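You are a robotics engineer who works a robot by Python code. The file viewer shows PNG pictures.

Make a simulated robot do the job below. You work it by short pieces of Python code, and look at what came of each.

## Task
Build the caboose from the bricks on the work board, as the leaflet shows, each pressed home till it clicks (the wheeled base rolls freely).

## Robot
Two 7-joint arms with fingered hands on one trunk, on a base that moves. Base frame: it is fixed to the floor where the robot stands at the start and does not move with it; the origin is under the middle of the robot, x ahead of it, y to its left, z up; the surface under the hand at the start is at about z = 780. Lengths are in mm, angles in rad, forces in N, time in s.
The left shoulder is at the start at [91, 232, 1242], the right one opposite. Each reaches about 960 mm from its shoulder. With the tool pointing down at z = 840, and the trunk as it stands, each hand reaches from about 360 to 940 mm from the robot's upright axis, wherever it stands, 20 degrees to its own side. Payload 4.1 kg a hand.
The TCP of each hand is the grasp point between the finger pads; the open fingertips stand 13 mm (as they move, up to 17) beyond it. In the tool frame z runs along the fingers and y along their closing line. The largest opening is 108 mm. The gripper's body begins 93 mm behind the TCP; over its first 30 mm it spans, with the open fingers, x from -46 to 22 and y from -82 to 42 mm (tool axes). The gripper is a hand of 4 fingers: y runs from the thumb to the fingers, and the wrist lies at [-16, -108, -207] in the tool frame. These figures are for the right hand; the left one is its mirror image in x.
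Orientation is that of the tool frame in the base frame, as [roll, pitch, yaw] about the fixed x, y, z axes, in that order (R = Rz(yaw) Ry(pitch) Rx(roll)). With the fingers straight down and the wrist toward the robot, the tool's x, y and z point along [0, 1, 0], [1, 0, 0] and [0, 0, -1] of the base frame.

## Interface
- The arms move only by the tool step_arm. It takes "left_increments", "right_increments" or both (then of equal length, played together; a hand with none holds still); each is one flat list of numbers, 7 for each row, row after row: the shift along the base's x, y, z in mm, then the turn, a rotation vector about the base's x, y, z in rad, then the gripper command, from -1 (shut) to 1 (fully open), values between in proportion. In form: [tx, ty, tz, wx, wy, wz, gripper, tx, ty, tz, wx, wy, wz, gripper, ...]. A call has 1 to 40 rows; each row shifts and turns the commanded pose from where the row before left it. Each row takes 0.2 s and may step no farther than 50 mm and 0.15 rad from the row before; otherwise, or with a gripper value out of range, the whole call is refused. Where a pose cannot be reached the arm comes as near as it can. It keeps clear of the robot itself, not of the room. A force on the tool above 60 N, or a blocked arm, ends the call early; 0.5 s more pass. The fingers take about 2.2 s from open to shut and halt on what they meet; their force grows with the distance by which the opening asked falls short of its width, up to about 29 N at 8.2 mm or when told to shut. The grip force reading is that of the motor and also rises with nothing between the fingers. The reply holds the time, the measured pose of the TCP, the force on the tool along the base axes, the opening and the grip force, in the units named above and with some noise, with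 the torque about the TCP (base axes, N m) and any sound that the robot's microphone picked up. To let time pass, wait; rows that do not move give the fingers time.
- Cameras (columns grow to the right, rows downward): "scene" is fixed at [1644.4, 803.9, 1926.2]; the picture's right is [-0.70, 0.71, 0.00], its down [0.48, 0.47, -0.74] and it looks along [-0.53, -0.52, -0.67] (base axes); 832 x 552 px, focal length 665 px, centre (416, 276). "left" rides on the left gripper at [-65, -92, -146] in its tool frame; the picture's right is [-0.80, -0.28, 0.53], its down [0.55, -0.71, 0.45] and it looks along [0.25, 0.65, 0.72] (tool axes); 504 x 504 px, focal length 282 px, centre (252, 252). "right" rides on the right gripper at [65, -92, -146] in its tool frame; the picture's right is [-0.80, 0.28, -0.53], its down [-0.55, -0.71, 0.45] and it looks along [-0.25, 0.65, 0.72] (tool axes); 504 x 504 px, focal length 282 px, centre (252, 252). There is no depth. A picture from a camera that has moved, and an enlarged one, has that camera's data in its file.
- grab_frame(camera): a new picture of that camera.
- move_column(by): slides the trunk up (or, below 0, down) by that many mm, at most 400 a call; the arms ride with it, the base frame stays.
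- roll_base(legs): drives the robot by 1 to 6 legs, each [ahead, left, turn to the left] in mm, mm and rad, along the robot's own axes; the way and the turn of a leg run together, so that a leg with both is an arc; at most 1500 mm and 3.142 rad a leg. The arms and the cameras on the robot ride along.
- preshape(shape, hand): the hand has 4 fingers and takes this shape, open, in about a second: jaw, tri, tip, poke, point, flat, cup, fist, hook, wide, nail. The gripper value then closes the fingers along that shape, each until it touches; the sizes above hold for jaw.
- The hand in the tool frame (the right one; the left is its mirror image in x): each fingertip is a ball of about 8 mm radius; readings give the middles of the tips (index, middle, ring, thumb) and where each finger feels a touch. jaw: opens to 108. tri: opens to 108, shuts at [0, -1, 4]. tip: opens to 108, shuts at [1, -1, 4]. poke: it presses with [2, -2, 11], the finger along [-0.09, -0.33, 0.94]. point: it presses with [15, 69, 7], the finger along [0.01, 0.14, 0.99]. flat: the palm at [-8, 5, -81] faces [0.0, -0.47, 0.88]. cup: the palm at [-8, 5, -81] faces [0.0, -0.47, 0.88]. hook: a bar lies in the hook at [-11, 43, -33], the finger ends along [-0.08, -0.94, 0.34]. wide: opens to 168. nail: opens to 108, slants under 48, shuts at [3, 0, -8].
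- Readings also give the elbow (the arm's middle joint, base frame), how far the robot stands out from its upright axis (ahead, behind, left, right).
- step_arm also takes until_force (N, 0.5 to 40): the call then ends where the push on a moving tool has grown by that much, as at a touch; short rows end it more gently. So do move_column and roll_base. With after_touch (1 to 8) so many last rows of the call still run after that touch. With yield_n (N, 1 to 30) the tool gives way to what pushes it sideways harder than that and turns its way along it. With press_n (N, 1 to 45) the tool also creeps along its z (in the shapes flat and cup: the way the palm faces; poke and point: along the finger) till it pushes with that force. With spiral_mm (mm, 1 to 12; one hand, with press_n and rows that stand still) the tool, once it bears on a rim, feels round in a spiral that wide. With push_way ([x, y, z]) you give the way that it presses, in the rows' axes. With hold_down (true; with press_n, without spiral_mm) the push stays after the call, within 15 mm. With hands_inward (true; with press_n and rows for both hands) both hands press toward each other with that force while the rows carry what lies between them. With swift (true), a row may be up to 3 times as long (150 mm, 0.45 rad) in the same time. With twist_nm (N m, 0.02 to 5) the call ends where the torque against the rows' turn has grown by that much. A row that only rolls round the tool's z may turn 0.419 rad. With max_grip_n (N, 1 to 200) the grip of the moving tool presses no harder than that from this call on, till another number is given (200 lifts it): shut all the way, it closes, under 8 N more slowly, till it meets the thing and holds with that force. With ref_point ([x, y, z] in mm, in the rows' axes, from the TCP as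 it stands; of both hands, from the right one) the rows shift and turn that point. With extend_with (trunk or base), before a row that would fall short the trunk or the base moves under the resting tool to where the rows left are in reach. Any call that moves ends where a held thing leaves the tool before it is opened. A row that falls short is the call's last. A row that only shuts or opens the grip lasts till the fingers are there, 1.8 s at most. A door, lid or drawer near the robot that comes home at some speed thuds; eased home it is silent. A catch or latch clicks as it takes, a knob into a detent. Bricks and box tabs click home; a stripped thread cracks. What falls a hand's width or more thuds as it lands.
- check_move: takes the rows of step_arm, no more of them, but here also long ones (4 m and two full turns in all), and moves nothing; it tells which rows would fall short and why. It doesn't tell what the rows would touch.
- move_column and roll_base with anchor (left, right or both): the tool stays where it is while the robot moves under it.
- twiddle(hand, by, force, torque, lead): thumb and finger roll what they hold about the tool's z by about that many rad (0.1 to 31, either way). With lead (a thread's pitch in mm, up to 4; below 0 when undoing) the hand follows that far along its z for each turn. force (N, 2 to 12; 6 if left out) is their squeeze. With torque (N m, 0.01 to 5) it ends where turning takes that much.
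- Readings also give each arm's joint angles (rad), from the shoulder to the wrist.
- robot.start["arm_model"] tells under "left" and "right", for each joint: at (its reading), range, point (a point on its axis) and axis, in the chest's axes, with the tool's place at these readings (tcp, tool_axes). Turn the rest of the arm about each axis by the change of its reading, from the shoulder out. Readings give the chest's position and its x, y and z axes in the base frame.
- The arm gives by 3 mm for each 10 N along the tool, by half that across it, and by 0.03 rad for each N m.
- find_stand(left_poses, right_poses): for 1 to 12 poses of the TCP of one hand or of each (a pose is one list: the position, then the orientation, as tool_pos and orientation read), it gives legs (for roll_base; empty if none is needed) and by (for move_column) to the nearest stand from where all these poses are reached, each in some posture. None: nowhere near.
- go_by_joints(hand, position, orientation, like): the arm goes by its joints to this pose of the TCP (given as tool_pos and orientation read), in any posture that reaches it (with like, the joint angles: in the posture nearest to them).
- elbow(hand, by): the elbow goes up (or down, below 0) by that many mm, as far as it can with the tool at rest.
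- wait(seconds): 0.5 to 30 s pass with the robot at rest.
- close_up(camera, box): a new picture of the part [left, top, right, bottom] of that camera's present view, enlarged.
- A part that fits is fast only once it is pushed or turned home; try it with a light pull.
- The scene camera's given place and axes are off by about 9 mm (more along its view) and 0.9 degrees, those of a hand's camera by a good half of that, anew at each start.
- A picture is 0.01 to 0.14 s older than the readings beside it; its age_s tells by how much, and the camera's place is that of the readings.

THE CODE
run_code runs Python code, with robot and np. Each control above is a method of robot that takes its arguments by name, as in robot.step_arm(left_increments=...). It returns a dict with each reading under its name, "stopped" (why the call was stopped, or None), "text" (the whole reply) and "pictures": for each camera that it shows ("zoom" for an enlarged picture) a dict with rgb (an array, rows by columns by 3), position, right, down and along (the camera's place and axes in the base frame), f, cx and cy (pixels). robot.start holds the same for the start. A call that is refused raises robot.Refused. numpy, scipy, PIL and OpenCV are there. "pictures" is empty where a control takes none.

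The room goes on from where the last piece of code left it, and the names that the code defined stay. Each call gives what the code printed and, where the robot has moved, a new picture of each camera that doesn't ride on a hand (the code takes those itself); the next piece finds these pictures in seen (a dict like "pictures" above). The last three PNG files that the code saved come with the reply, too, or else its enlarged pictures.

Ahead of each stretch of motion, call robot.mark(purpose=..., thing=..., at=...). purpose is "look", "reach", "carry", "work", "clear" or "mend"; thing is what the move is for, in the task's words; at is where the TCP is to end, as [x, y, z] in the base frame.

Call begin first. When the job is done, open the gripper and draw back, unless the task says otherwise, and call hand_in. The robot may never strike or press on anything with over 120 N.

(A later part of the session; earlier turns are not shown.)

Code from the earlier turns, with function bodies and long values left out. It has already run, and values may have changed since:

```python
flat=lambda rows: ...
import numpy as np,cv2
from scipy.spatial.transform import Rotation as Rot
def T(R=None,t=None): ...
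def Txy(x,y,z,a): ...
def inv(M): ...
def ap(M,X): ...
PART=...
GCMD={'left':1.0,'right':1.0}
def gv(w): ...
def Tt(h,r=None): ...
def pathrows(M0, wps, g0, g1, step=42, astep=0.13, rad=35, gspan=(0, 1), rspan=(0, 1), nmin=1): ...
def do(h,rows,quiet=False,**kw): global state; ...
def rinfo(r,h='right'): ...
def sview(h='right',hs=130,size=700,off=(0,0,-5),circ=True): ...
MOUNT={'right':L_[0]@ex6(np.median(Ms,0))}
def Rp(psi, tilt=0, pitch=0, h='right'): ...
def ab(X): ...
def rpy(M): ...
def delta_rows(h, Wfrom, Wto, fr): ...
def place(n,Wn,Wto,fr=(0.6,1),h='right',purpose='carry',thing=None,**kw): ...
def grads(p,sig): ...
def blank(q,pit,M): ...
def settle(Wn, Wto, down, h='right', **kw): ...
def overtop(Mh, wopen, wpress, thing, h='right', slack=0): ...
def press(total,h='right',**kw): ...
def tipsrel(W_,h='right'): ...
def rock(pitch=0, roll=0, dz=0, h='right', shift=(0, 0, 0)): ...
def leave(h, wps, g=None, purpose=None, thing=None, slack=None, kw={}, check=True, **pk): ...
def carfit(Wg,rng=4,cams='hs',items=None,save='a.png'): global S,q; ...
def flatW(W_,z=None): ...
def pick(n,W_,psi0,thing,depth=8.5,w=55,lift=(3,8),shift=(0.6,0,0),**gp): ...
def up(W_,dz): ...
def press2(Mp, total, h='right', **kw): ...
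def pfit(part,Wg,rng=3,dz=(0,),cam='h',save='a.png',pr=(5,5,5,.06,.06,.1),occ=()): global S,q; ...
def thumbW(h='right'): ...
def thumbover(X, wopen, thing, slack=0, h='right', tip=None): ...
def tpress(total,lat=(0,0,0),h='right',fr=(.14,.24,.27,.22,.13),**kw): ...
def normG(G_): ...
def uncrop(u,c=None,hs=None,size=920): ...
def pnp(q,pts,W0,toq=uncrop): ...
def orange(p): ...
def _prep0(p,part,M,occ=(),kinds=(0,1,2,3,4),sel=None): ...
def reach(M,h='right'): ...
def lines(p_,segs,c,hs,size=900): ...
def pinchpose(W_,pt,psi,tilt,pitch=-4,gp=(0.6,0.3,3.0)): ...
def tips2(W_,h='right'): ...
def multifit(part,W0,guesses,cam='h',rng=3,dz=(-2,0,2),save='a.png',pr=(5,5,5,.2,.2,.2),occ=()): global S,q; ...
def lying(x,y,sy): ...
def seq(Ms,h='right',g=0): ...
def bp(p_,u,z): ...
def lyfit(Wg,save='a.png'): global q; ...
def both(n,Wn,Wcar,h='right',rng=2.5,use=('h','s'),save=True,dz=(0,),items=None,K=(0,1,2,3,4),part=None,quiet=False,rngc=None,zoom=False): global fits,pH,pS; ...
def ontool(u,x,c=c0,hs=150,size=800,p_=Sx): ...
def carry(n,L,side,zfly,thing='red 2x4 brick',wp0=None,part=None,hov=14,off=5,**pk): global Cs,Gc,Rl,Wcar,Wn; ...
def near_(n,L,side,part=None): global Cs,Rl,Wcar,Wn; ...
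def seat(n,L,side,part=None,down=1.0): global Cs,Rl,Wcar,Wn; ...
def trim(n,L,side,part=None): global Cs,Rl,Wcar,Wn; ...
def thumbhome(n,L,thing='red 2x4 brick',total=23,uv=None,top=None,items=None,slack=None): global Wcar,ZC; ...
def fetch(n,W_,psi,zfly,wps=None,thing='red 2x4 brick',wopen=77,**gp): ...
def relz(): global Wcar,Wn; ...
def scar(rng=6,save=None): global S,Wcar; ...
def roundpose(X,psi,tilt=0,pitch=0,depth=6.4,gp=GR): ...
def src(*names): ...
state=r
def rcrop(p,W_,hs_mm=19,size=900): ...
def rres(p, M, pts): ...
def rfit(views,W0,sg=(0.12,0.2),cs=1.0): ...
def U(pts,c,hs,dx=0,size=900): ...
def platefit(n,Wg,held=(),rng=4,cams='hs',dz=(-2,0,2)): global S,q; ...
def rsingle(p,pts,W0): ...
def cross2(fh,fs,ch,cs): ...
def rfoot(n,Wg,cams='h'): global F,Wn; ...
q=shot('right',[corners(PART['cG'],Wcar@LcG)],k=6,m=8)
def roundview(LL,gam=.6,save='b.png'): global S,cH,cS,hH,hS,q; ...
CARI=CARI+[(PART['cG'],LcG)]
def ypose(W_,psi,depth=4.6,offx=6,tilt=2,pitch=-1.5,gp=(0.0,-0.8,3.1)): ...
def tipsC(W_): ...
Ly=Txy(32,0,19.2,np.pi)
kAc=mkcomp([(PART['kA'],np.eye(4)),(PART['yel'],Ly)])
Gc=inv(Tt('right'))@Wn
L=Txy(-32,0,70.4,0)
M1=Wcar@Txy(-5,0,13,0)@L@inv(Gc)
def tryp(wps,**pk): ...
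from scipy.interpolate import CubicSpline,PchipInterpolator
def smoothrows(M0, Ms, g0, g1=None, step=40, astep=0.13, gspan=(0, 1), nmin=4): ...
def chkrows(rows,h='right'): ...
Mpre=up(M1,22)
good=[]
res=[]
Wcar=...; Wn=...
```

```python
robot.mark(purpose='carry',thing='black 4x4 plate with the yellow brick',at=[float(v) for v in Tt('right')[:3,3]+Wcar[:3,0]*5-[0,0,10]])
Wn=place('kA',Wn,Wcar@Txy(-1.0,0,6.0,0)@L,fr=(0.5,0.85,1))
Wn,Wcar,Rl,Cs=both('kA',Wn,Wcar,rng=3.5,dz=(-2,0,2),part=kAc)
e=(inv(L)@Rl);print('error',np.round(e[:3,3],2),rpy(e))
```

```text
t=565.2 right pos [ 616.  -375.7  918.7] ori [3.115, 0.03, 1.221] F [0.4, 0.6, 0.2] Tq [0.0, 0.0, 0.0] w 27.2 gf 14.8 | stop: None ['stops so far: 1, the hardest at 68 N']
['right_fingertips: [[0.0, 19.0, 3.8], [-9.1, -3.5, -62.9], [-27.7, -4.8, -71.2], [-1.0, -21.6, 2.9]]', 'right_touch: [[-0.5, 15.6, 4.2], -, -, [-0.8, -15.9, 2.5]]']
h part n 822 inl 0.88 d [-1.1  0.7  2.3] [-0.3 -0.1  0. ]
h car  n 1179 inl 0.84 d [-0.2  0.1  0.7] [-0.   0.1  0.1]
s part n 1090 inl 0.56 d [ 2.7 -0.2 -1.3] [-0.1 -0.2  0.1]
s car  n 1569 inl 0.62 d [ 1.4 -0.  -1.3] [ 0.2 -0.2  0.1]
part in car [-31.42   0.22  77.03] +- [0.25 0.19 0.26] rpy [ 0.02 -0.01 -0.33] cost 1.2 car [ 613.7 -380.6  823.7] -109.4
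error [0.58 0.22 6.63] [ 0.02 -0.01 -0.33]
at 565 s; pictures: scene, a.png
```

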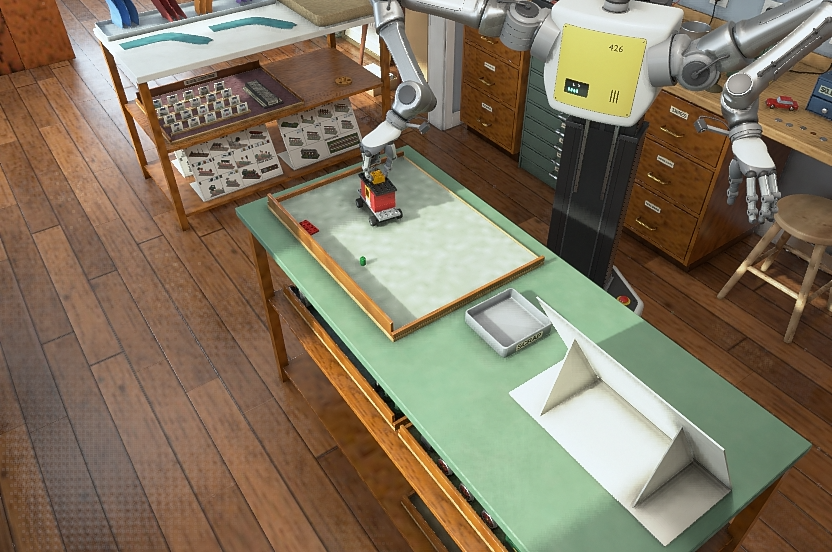

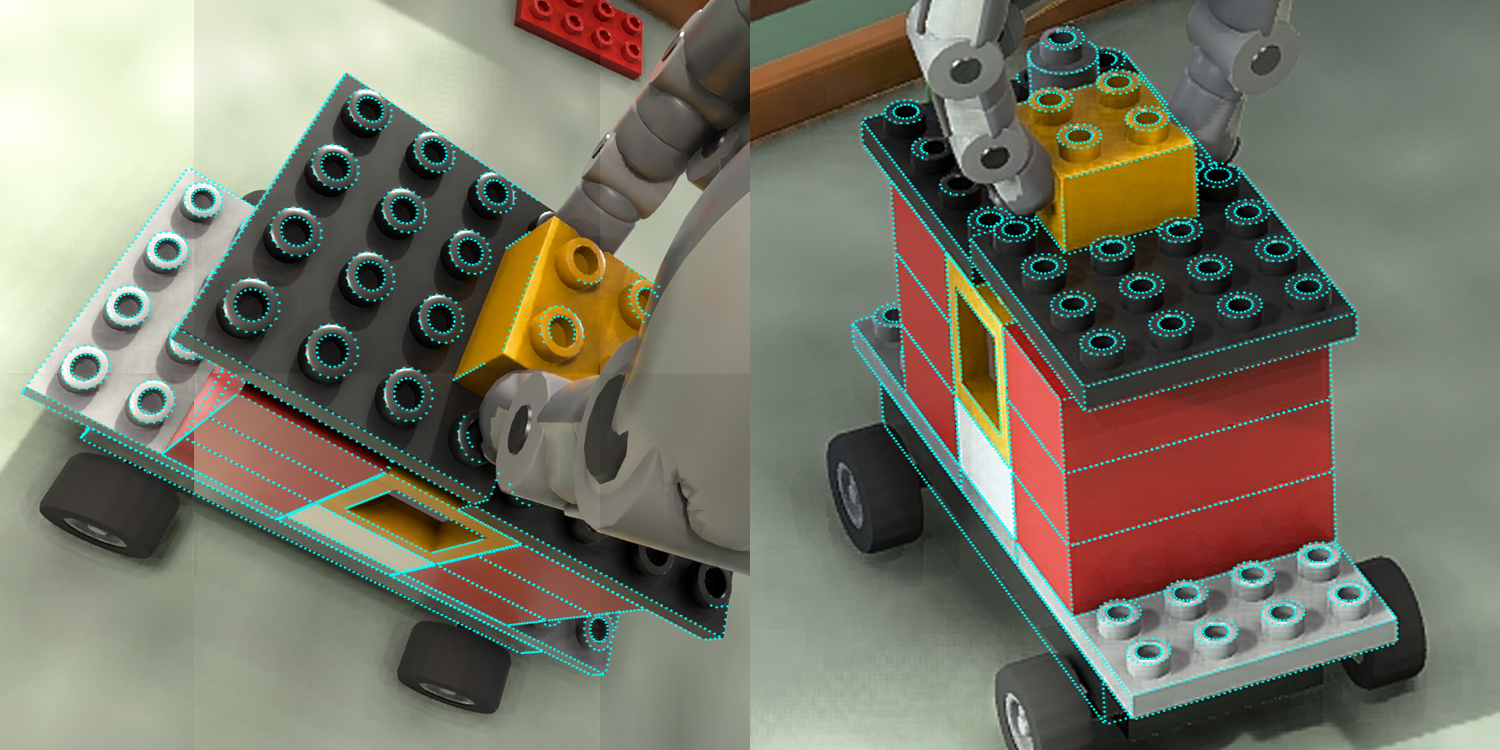

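```python
Wn=settle(Wn,Wcar@Txy(-0.45,-0.1,0,0)@L,0.0)
Wn,Wcar,Rl,Cs=both('kA',up(Wn,0),Wcar,rng=3,dz=(-1.5,0,1.5),part=kAc)
e=(inv(L)@Rl);print('error',np.round(e[:3,3],2),rpy(e),tips2(Wn@Ly))
```

```text
t=566.7 right pos [ 617.1 -371.9  915.2] ori [3.115, 0.03, 1.232] F [-0.2, -0.1, 8.6] Tq [0.04, 0.08, 0.06] w 27.2 gf 15.1 | stop: None ['stops so far: 1, the hardest at 68 N']
['right_fingertips: [[0.9, 19.2, 3.9], [-9.1, -3.5, -62.9], [-27.7, -4.8, -71.2], [-1.0, -21.6, 2.9]]', 'right_touch: [[1.5, 14.8, 4.5], -, -, [-0.4, -18.6, 4.9]]']
h part n 826 inl 0.82 d [ 0.  -2.1  1. ] [-0.1  0.   1.9]
h car  n 1127 inl 0.82 d [-1.1 -0.7 -0.1] [0.  0.1 0. ]
s part n 1073 inl 0.57 d [ 2.2 -1.9 -0.8] [-0.  -0.1  1.9]
s car  n 1554 inl 0.64 d [ 1.5 -0.6 -2.1] [ 0.2 -0.2  0.1]
part in car [-34.25  -1.49  74.53] +- [0.25 0.2  0.26] rpy [-0.05 -0.02  2.22] cost 0.8 car [ 613.7 -379.5  823.7] -109.43
error [-2.25 -1.49  4.13] [-0.05 -0.02  2.22] [[6.0, -20.5, -5.7], [5.7, 20.3, -5.7]]
at 567 s; pictures: scene, a.png
```

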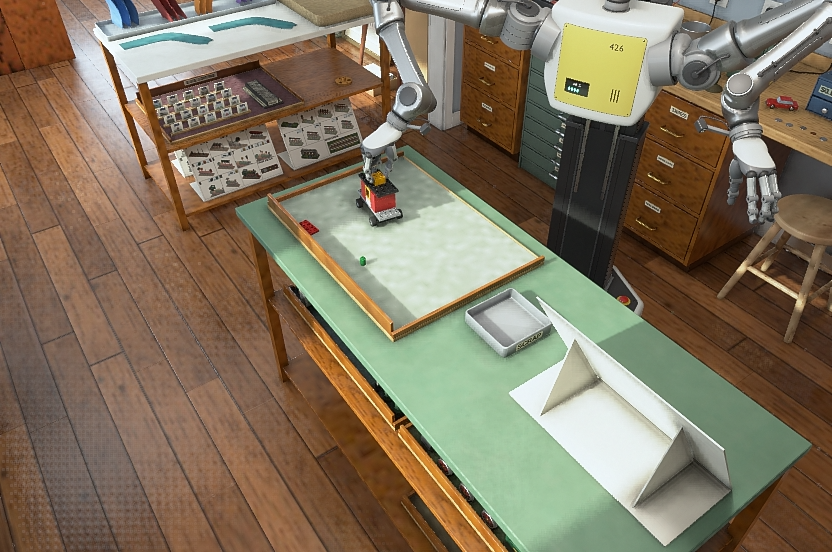

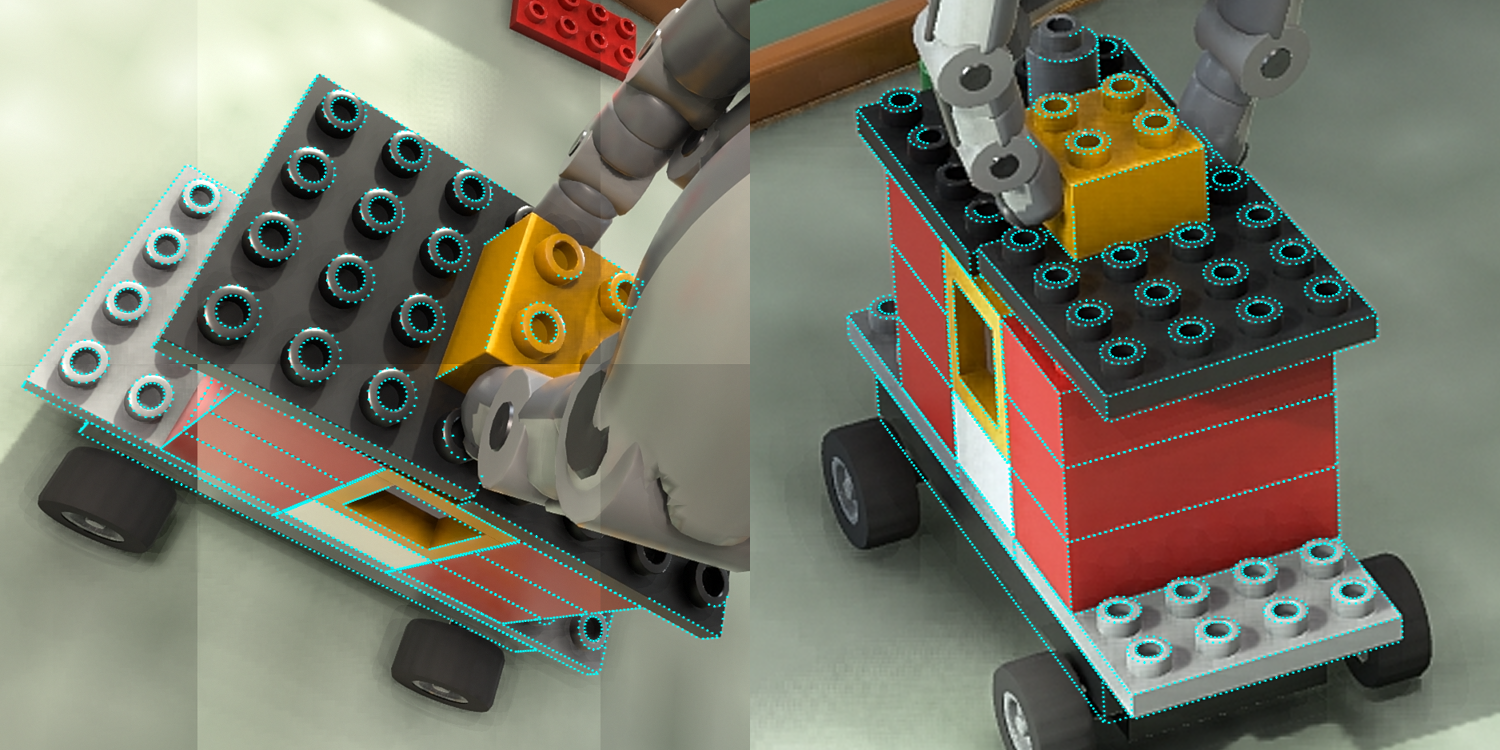

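```python
robot.mark(purpose='mend',thing='black 4x4 plate with the yellow brick',at=[float(v) for v in Tt('right')[:3,3]+[0,-2,1]])
g=GCMD['right'];W1=Wcar@Txy(-0.7,-0.1,0,0)@L;W1[2,3]=Wn[2,3]
rows,_=delta_rows('right',Wn,W1,[0.6,1.0])
r=do('right',[[0,0,5.0,0,0,0,g]]+rows);rinfo(r)
Wn,Wcar,Rl,Cs=both('kA',up(W1,1),Wcar,rng=3,dz=(-1.5,0,1.5),part=kAc)
e=(inv(L)@Rl);print('error',np.round(e[:3,3],2),rpy(e),tips2(Wn@Ly))
```

```text
t=568.0 right pos [ 615.4 -373.9  918.1] ori [3.118, 0.029, 1.19] F [-0.4, -1.0, -0.1] Tq [0.02, 0.01, 0.0] w 27.1 gf 14.2 | stop: None ['stops so far: 1, the hardest at 68 N']
['right_fingertips: [[0.9, 19.2, 3.9], [-9.1, -3.5, -62.9], [-27.7, -4.8, -71.2], [-1.0, -21.6, 2.9]]', 'right_touch: [[1.3, 15.5, 3.7], -, -, [-0.5, -16.2, 2.8]]']
h part n 832 inl 0.84 d [ 2.3 -1.6  0.3] [-0.7 -0.  -0.8]
h car  n 1081 inl 0.82 d [ 2.8 -0.6  0.5] [-0.1  0.  -0. ]
s part n 1089 inl 0.59 d [ 3.8 -1.4 -2.2] [-0.7 -0.3 -0.6]
s car  n 1582 inl 0.62 d [ 3.5 -0.  -1.4] [ 0.1 -0.2  0.1]
part in car [-33.05  -1.07  75.26] +- [0.25 0.19 0.27] rpy [-0.64 -0.06 -0.76] cost 1.2 car [ 612.9 -381.7  823.7] -109.45
error [-1.05 -1.07  4.86] [-0.64 -0.06 -0.76] [[7.4, -20.4, -3.3], [6.6, 20.4, -3.7]]
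at 568 s; pictures: scene, a.png
```

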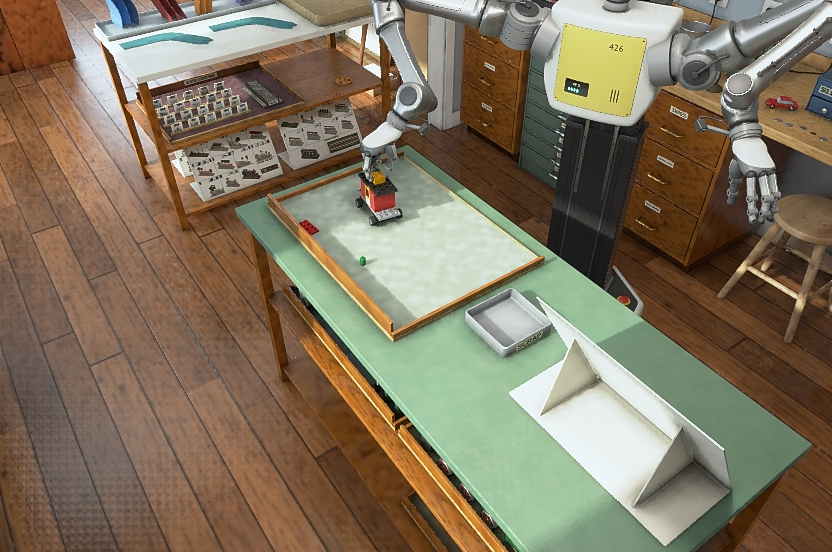

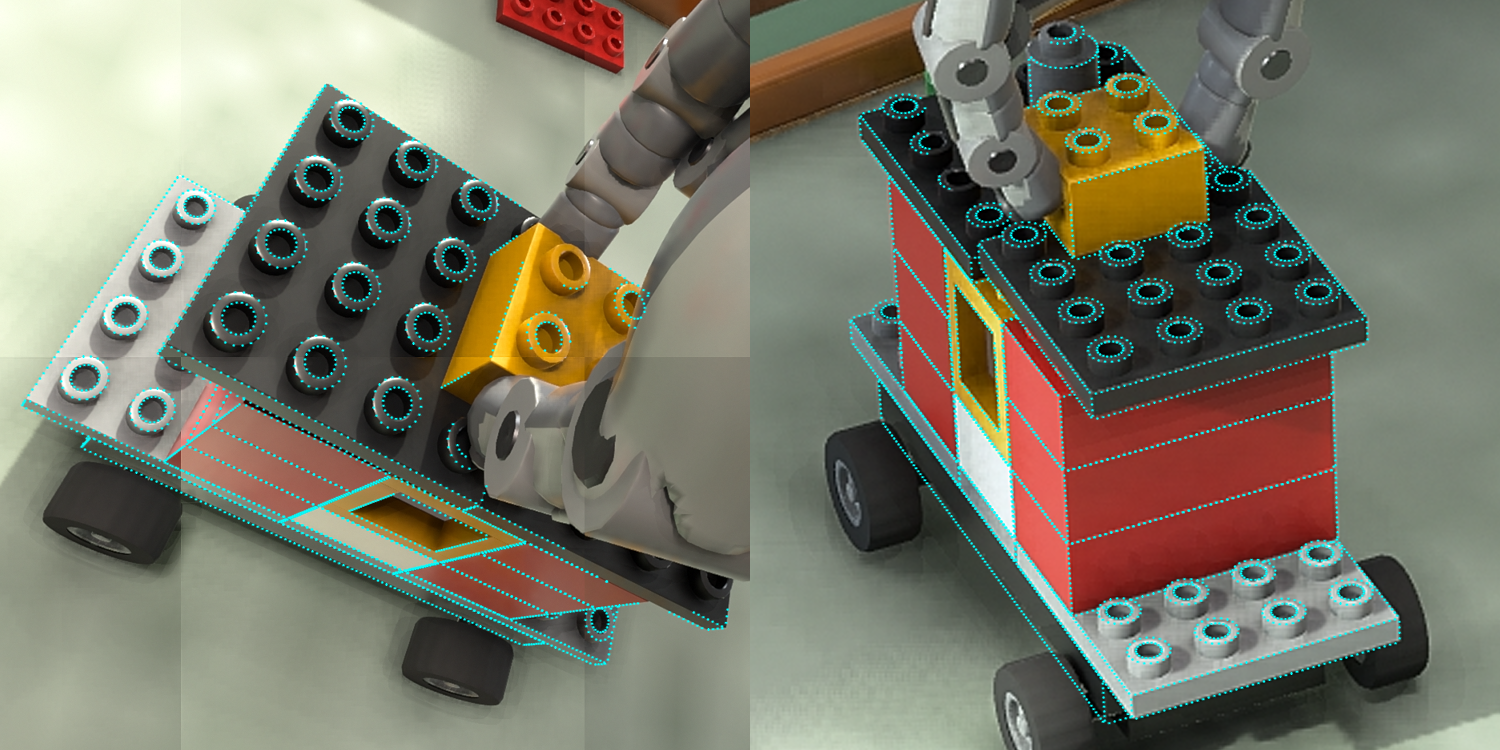

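```python
W1=Wcar@Txy(1.2,0.1,0,0)@L;W1[2,3]=Wn[2,3];g=GCMD['right']
rows,_=delta_rows('right',Wn,W1,[0.6,1.0]);rows[0][2]-=0.4;rows[1][2]-=0.6
r=do('right',rows+[[0,0,-1.3,0,0,0,g]]*3);rinfo(r)
Wn,Wcar,Rl,Cs=both('kA',Wcar@Txy(0,0,3.3,0)@L,Wcar,rng=3,dz=(-1.5,0,1.5),part=kAc)
e=(inv(L)@Rl);print('error',np.round(e[:3,3],2),rpy(e),tips2(Wn@Ly))
```

```text
t=569.5 right pos [ 615.6 -376.2  915.3] ori [3.11, 0.023, 1.199] F [-1.7, 1.0, 8.3] Tq [0.04, 0.06, -0.03] w 27.5 gf 15.2 | stop: None ['stops so far: 1, the hardest at 68 N']
['right_fingertips: [[0.9, 19.2, 3.9], [-9.1, -3.5, -62.9], [-27.7, -4.8, -71.2], [-1.0, -21.6, 2.9]]', 'right_touch: [[1.2, 14.9, 4.4], -, -, [0.0, -17.5, 5.0]]']
h part n 830 inl 0.88 d [-1.2  0.7 -0.4] [0.3 0.8 0.1]
h car  n 1140 inl 0.85 d [-1.5  0.7 -0.5] [-0.1  0.2  0.1]
s part n 1082 inl 0.56 d [ 4.4 -1.6 -3.9] [0.2 0.8 0.1]
s car  n 1585 inl 0.62 d [ 1.3 -0.3 -2.1] [ 0.1 -0.2  0.1]
part in car [-31.76  -0.05  73.87] +- [0.25 0.19 0.27] rpy [0.29 0.98 0.13] cost 1.1 car [ 614.  -380.6  823.7] -109.44
error [ 0.24 -0.05  3.47] [0.29 0.98 0.13] [[5.3, -19.5, -4.4], [4.8, 21.3, -4.4]]
at 570 s; pictures: scene, a.png
```

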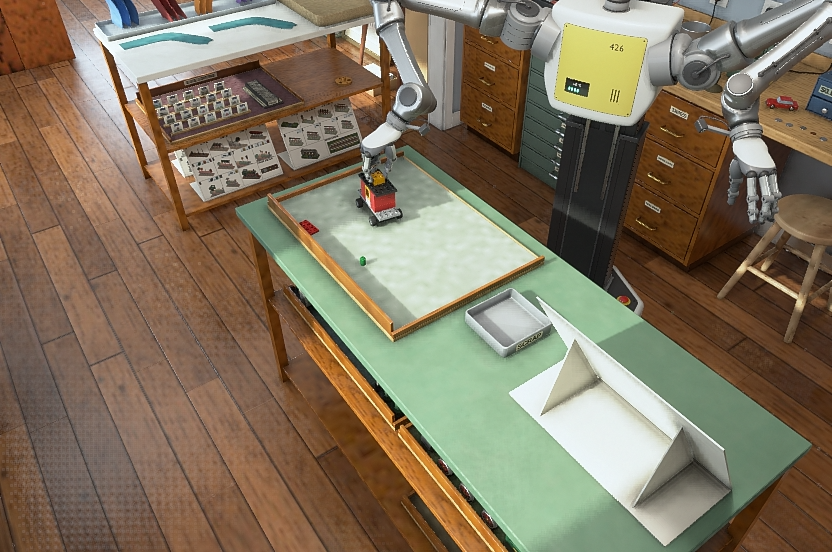

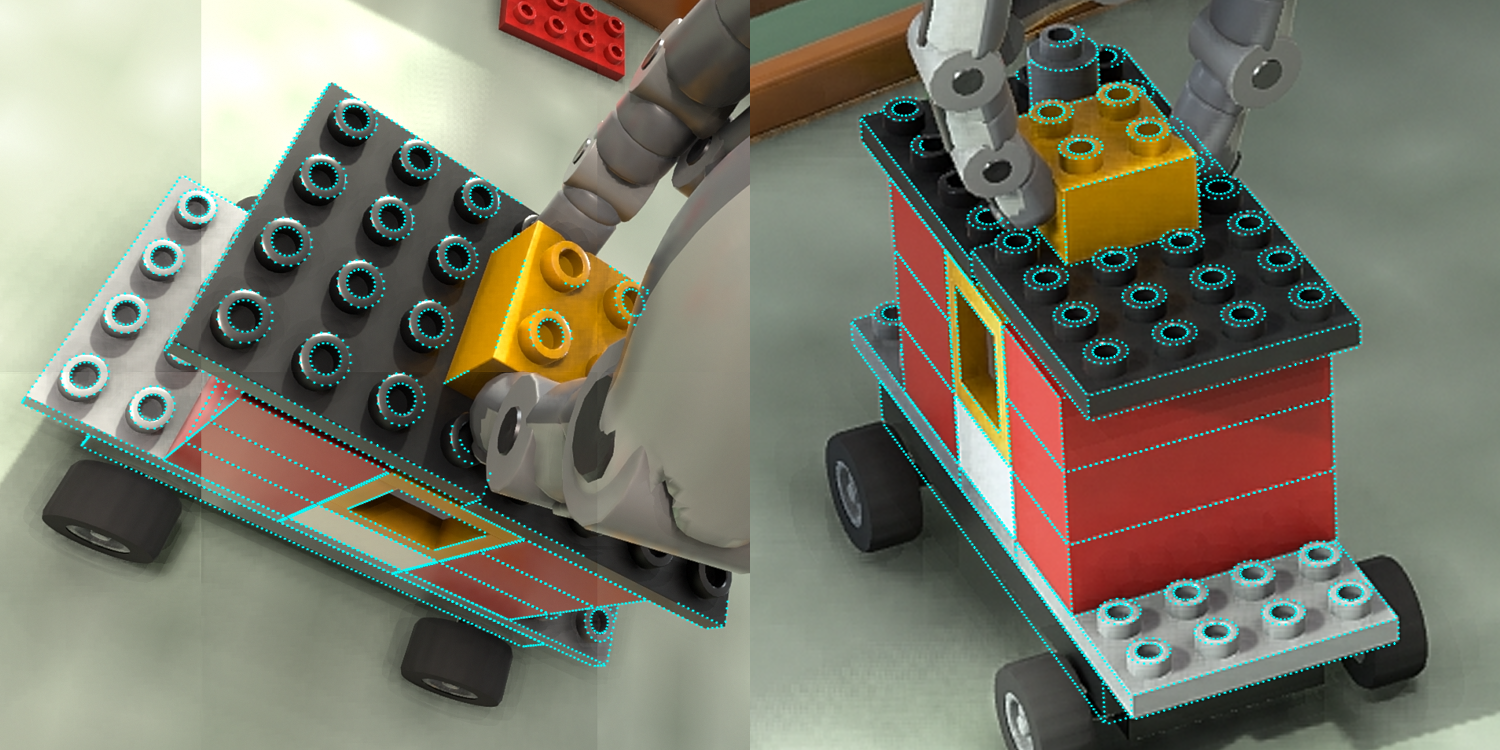

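```python
M0=Tt('right');g=GCMD['right'];uv=(-28.5,1.0);top=70.4
Xp=ap(Wcar,[uv[0],uv[1],top+20.5]);d=Xp-ap(M0,[-5.5,-45,2.6]);dc=Wcar[:3,:3].T@d;print(dc)
sch=[(0,0,4.0,g),(0,0,0,gv(42)),(.12,0,dc[2]*.8+.8,gv(52)),(.45,.02,dc[2]*.2+.7,gv(62)),(.35,.18,0,gv(72)),(.08,.35,0,gv(74)),(0,.33,0,gv(74)),(0,.12,-1.5,gv(74))]
rows=[list(Wcar[:3,:3]@np.array([dc[0]*a,dc[1]*b,z]))+[0,0,0,g_] for a,b,z,g_ in sch]
robot.mark(purpose='work',thing='black 4x4 plate',at=[float(v) for v in M0[:3,3]+d])
r=do('right',rows,max_grip_n=200);rinfo(r)
Wcar=carfit(Wcar,items=CARI+[(pt,Txy(0,0,3.3,0)@L@L_) for pt,L_ in kAc.items],rng=3,cams='hs')
def thumbC(): return ap(inv(Wcar)@q['tool'],np.array(state['right_fingertips'][3]))
print('thumb in car',np.round(ap(inv(Wcar),thumbW()),1),np.round(thumbC(),1))
sview('right',150,circ=False,off=(-5,-45,10)).save('b.png')
```

```text
[-28.01  45.92   3.12]
t=572.5 right pos [ 668.9 -364.7  920.3] ori [3.107, 0.027, 1.2] F [0.2, 0.2, -0.6] Tq [0.0, -0.04, 0.05] w 75.6 gf 0.1 | stop: None ['stops so far: 1, the hardest at 68 N']
['right_fingertips: [[-0.3, 44.6, 5.2], [-8.9, -3.9, -51.5], [-27.1, -8.2, -59.8], [-4.5, -44.7, 2.5]]']
h 2255 0.75 [ 613.  -379.8  824.6] [   0.02    0.24 -109.36]
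s 2531 0.53 [ 614.  -381.1  824. ] [   0.08    0.17 -109.49]
thumb in car [-29.6   3.   91.8] [-31.1   3.4  91.3]
at 572 s; pictures: scene, a.png, b.png
```

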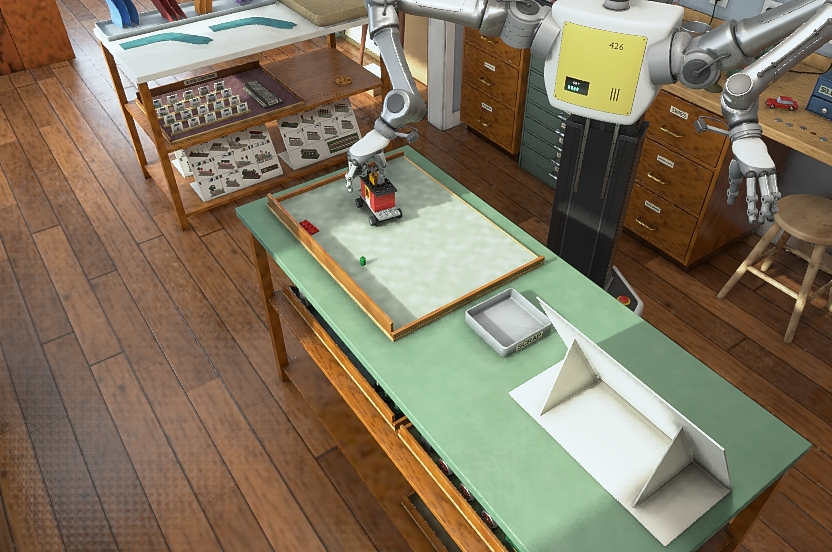

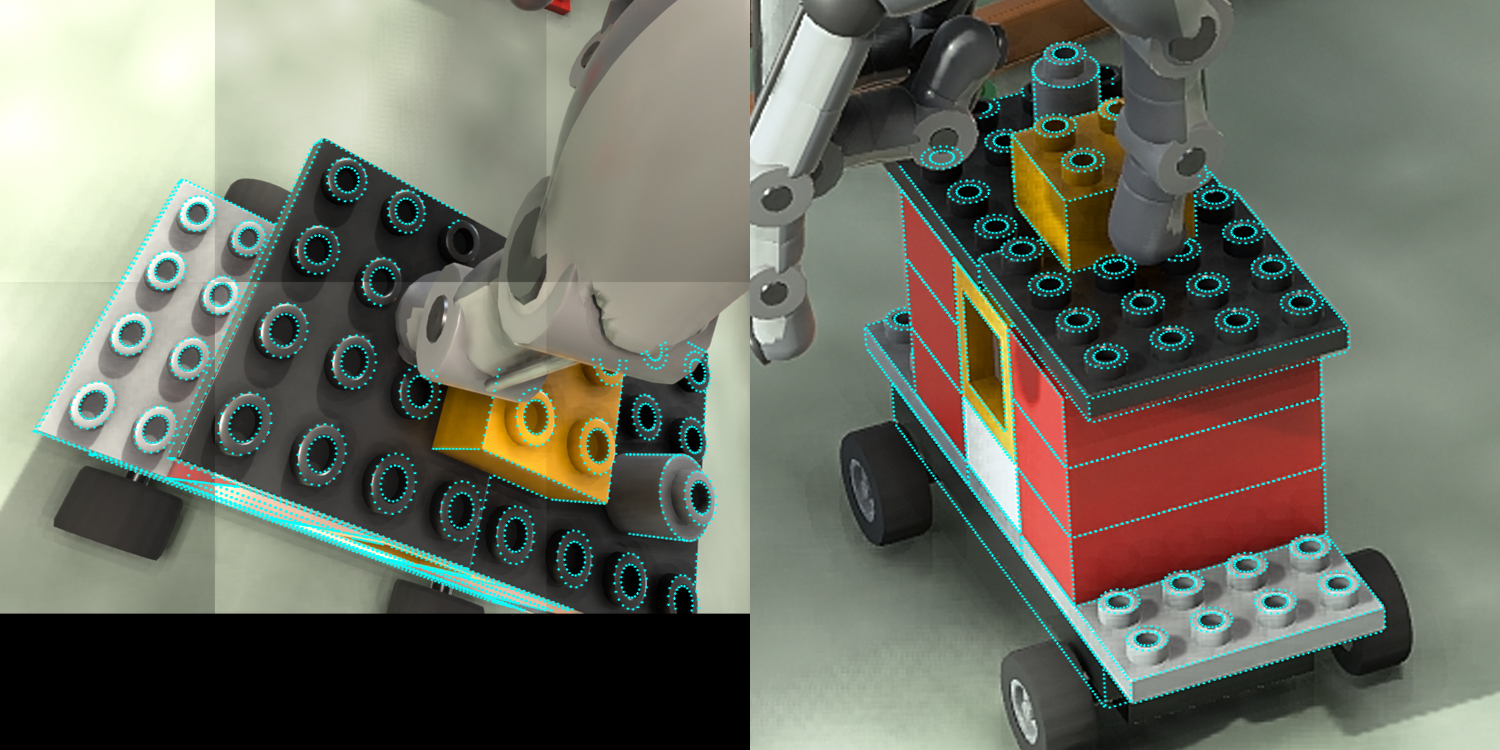

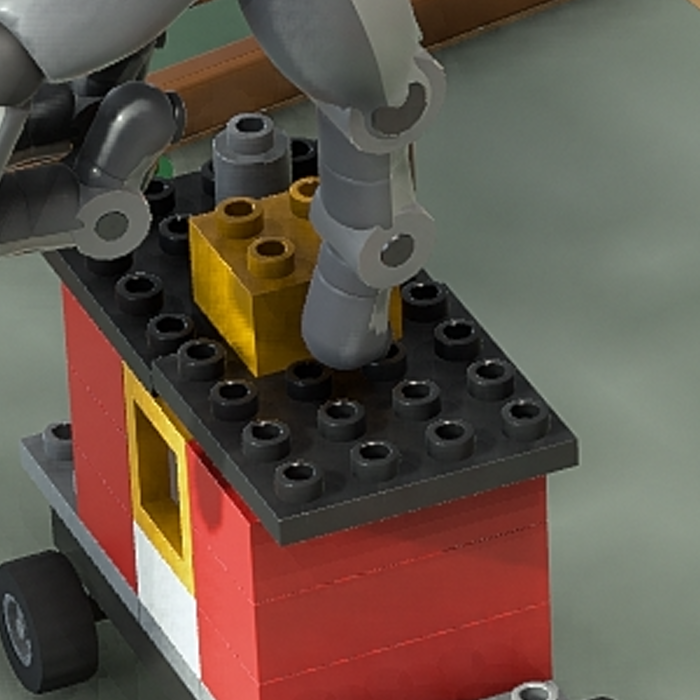

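```python
lat=Wcar[:3,:3]@np.array([3.0,-2.0,0]);total=25.5;ZC=Tt('right')[2,3]-total
ok=tpress(total,lat,fr=(.16,.2,.2,.18,.15,.11));print(ok)
Wn,Wcar,Rl,Cs=both('kA',Wcar@Txy(0,0,1,0)@L,Wcar,rng=3,rngc=5,dz=(-1.5,0,1.5),part=PART['kA'])
e=(inv(L)@Rl);print('error',np.round(e[:3,3],2),rpy(e))
sview('right',150,circ=False,off=(-5,-45,10)).save('b.png')
```

```text
t=574.3 right pos [ 667.7 -365.6  907.2] ori [3.131, 0.024, 1.205] F [3.5, -0.8, 29.5] Tq [0.29, 1.34, 0.07] w 73.0 gf 0.0 | stop: None ['heard: pop', 'stops so far: 1, the hardest at 68 N']
['right_fingertips: [[-0.3, 44.6, 5.2], [-8.9, -3.9, -51.5], [-27.1, -8.2, -59.8], [-4.6, -44.1, 2.0]]', 'right_touch: [-, -, -, [-5.5, -48.1, 9.0]]']
   thumb in car [-28.1   2.7  80.3]
False
h part n 692 inl 0.82 d [-1.   1.2 -1.1] [-0.  -2.   0.1]
h car  n 1541 inl 0.66 d [-1.1  1.3 -0.3] [ 0.  -0.   0.1]
s part n 758 inl 0.5 d [ 3.8 -0.4 -4.5] [-0.1 -1.4 -0.2]
s car  n 1636 inl 0.55 d [ 0.6  1.  -1.3] [ 0.1 -0.2 -0. ]
part in car [-31.87   0.01  70.57] +- [0.32 0.18 0.33] rpy [-0.06 -1.47  0.04] cost 0.9 car [ 614.6 -379.3  824.5] -109.34
error [0.13 0.01 0.17] [-0.06 -1.47  0.04]
at 574 s; pictures: scene, a.png, b.png
```

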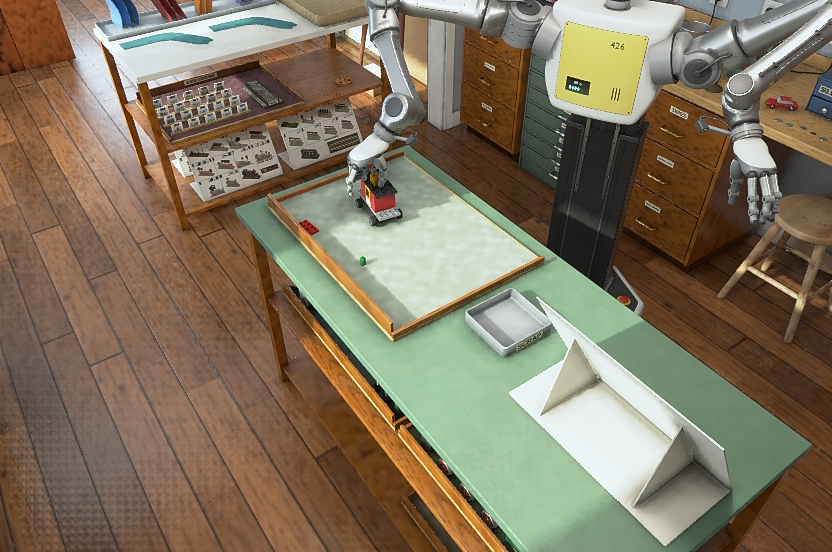

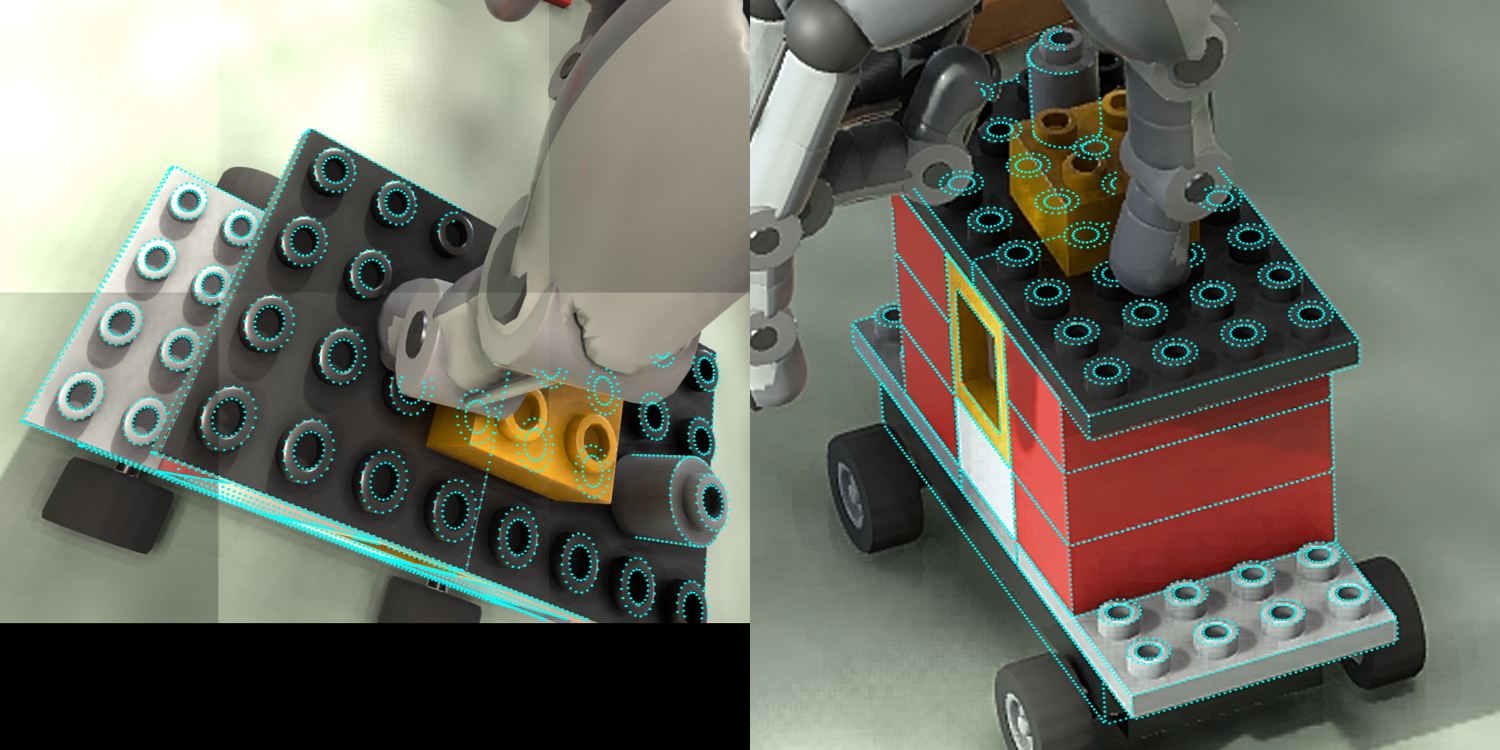

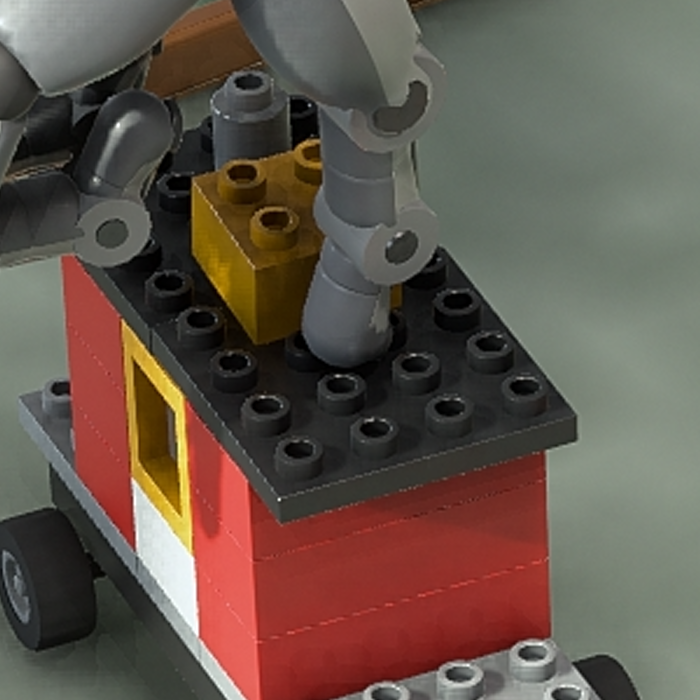

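```python
ok=tpress(5,fr=(.35,.35,.3));ZC-=5;print(ok)
Wn,Wcar,Rl,Cs=both('kA',Wcar@L,Wcar,rng=3,rngc=5,dz=(-1.5,0,1.5),part=PART['kA'])
e=(inv(L)@Rl);print('error',np.round(e[:3,3],2),rpy(e))
sview('right',150,circ=False,off=(-5,-45,10)).save('b.png')
```

```text
t=575.4 right pos [ 667.9 -364.1  906.5] ori [3.142, 0.024, 1.205] F [5.4, -2.2, 39.7] Tq [0.51, 1.7, 0.03] w 78.1 gf 0.1 | stop: None ['heard: click', 'stops so far: 1, the hardest at 68 N']
['right_fingertips: [[-0.3, 44.6, 5.2], [-8.9, -3.9, -51.5], [-27.1, -8.2, -59.8], [-5.0, -43.5, 2.5]]', 'right_touch: [-, -, -, [-2.9, -46.9, 10.6]]']
   thumb in car [-28.1   1.6  79.6]
True
h part n 724 inl 0.78 d [-1.4 -0.3 -0.3] [ 0.3 -0.7  0.1]
h car  n 1547 inl 0.65 d [-1.5 -0.3  0.1] [ 0.  -0.1  0. ]
s part n 758 inl 0.48 d [ 4.6 -2.3 -4.6] [-0.1 -0.1 -0. ]
s car  n 1631 inl 0.55 d [ 0.6 -0.5 -1.7] [ 0.2 -0.2 -0. ]
part in car [-31.83   0.    70.22] +- [0.32 0.18 0.34] rpy [ 0.06 -0.07  0.13] cost 0.9 car [ 615.  -377.8  824.5] -109.39
error [ 0.17  0.   -0.18] [ 0.06 -0.07  0.13]
at 575 s; pictures: scene, a.png, b.png
```

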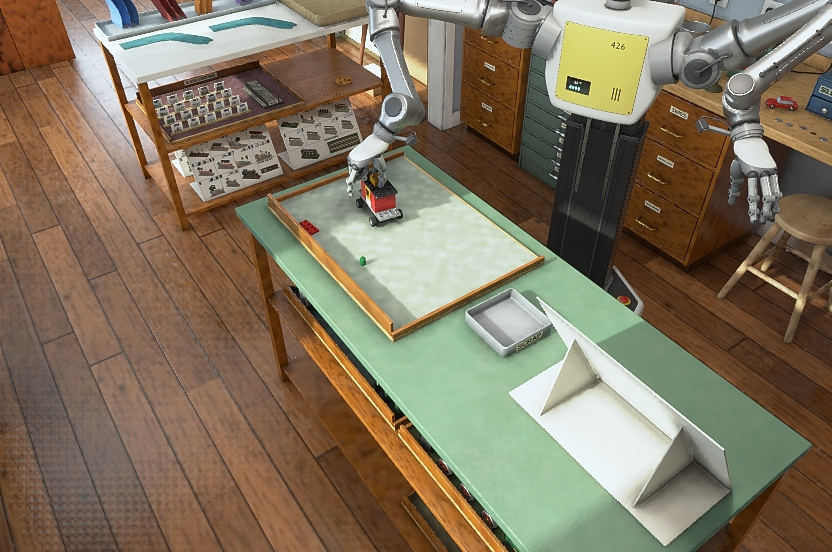

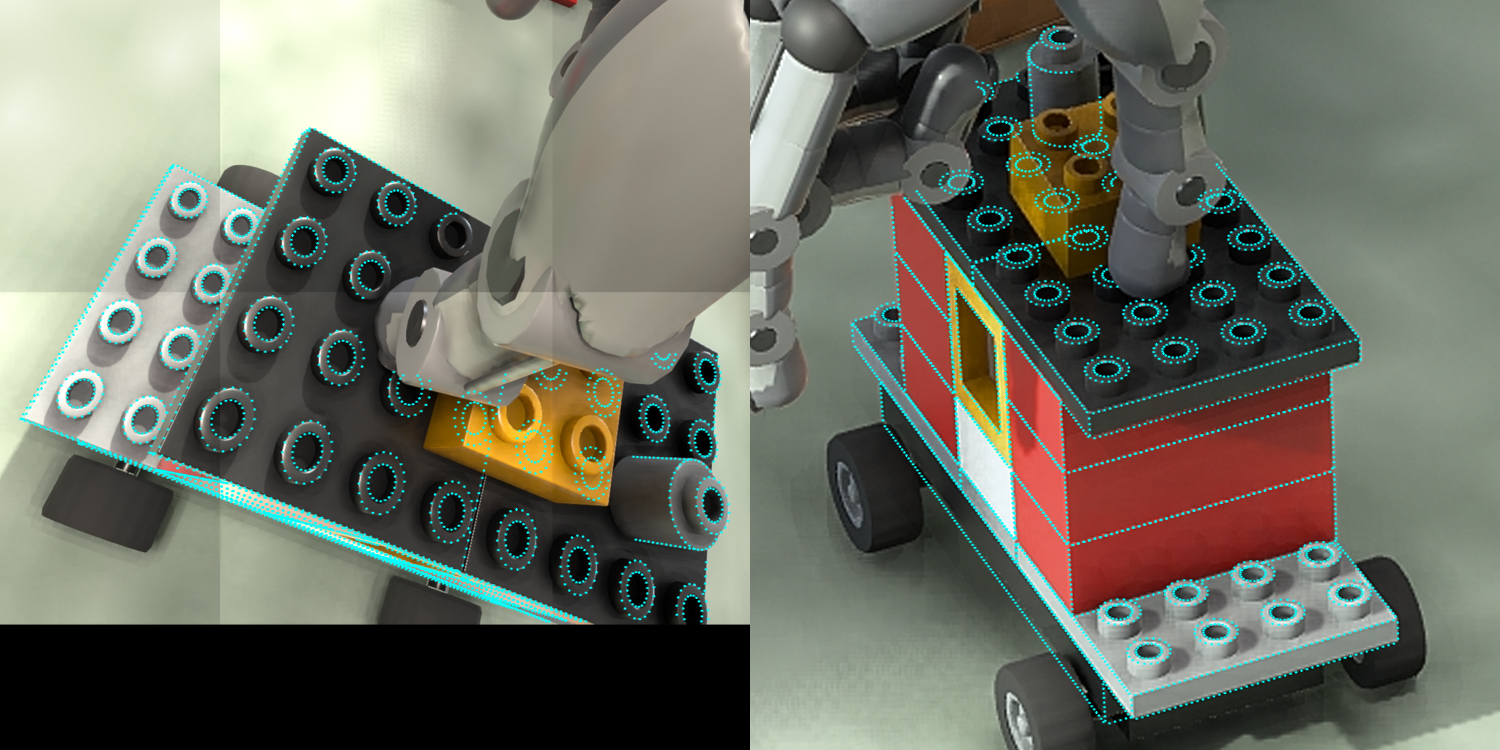

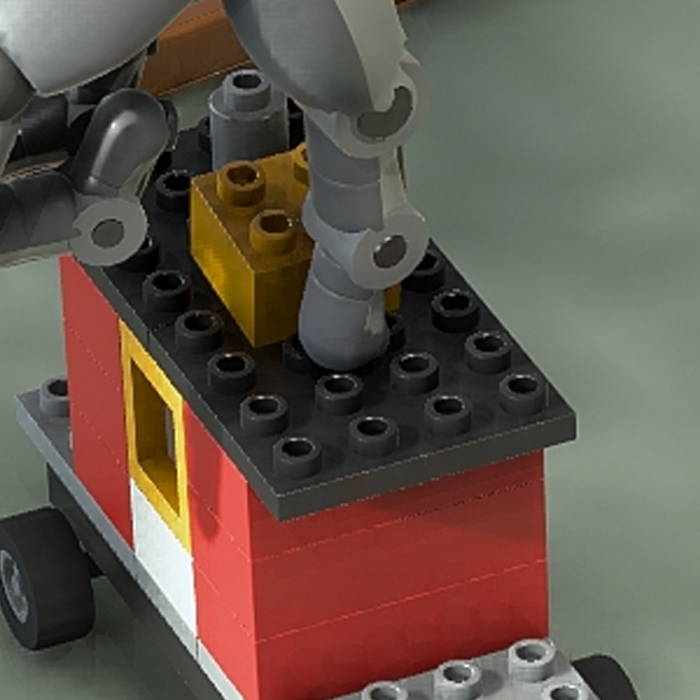

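```python
CARI=CARI+[(PART['kA'],L)];Lyel=Txy(0,0,89.6,0)
g=GCMD['right'];upz=939.5-ZC;du=Wcar[:3,0];dv=Wcar[:3,1]
robot.mark(purpose='work',thing='yellow 2x2 brick',at=[float(v) for v in np.r_[(Tt('right')[:3,3]+du*30)[:2],937]])
rows=[list(du*a+[0,0,z])+[0,0,0,g] for a,z in[(0,8),(-1,14),(0,16),(1,upz-38-2),(8,2),(12,0),(8,0),(2,-2)]]
r=do('right',rows);rinfo(r)
Wn,Wcar,Rl,Cs=both('yel',Wcar@Txy(-1.5,0,1.6,0)@Lyel@T(Rot.from_rotvec([0,-0.09,0]).as_matrix()),Wcar,rng=3,rngc=5,dz=(-1.5,0,1.5))
q=pH;print('thumb in car',np.round(ap(inv(Wcar),thumbW()),1),np.round(ap(inv(Wcar)@Cs[0]@inv(MOUNT['right']),np.array(state['right_fingertips'][3])),1))
sview('right',130,circ=False,off=(-5,-45,15)).save('b.png')
```

```text
t=577.3 right pos [ 656.5 -394.9  936. ] ori [3.103, 0.027, 1.202] F [-0.1, 0.6, 0.0] Tq [-0.05, 0.02, 0.02] w 74.7 gf 0.1 | stop: None ['stops so far: 1, the hardest at 68 N']
['right_fingertips: [[-0.3, 44.6, 5.2], [-8.9, -3.9, -51.5], [-27.1, -8.2, -59.8], [-5.0, -45.9, 2.7]]']
h part n 221 inl 0.44 d [ 3.5 -0.9 -2. ] [0.  0.5 0.3]
h car  n 2128 inl 0.36 d [ 5.  -1.5 -0.9] [-0.2  0.6  0.4]
s part n 286 inl 0.7 d [4.  1.8 2. ] [-1.5 -3.1  0.4]
s car  n 2426 inl 0.57 d [ 9.1 -0.3 -1.3] [-0.1 -0.1  0. ]
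part in car [-2.06  0.09 91.31] +- [1.6  0.67 1.09] rpy [-0.64 -7.16  0.21] cost 5.7 car [ 613.3 -382.4  824.5] -109.45
thumb in car [  1.2  -1.  107.1] [  4.9   6.4 106.5]
at 577 s; pictures: scene, a.png, b.png
```

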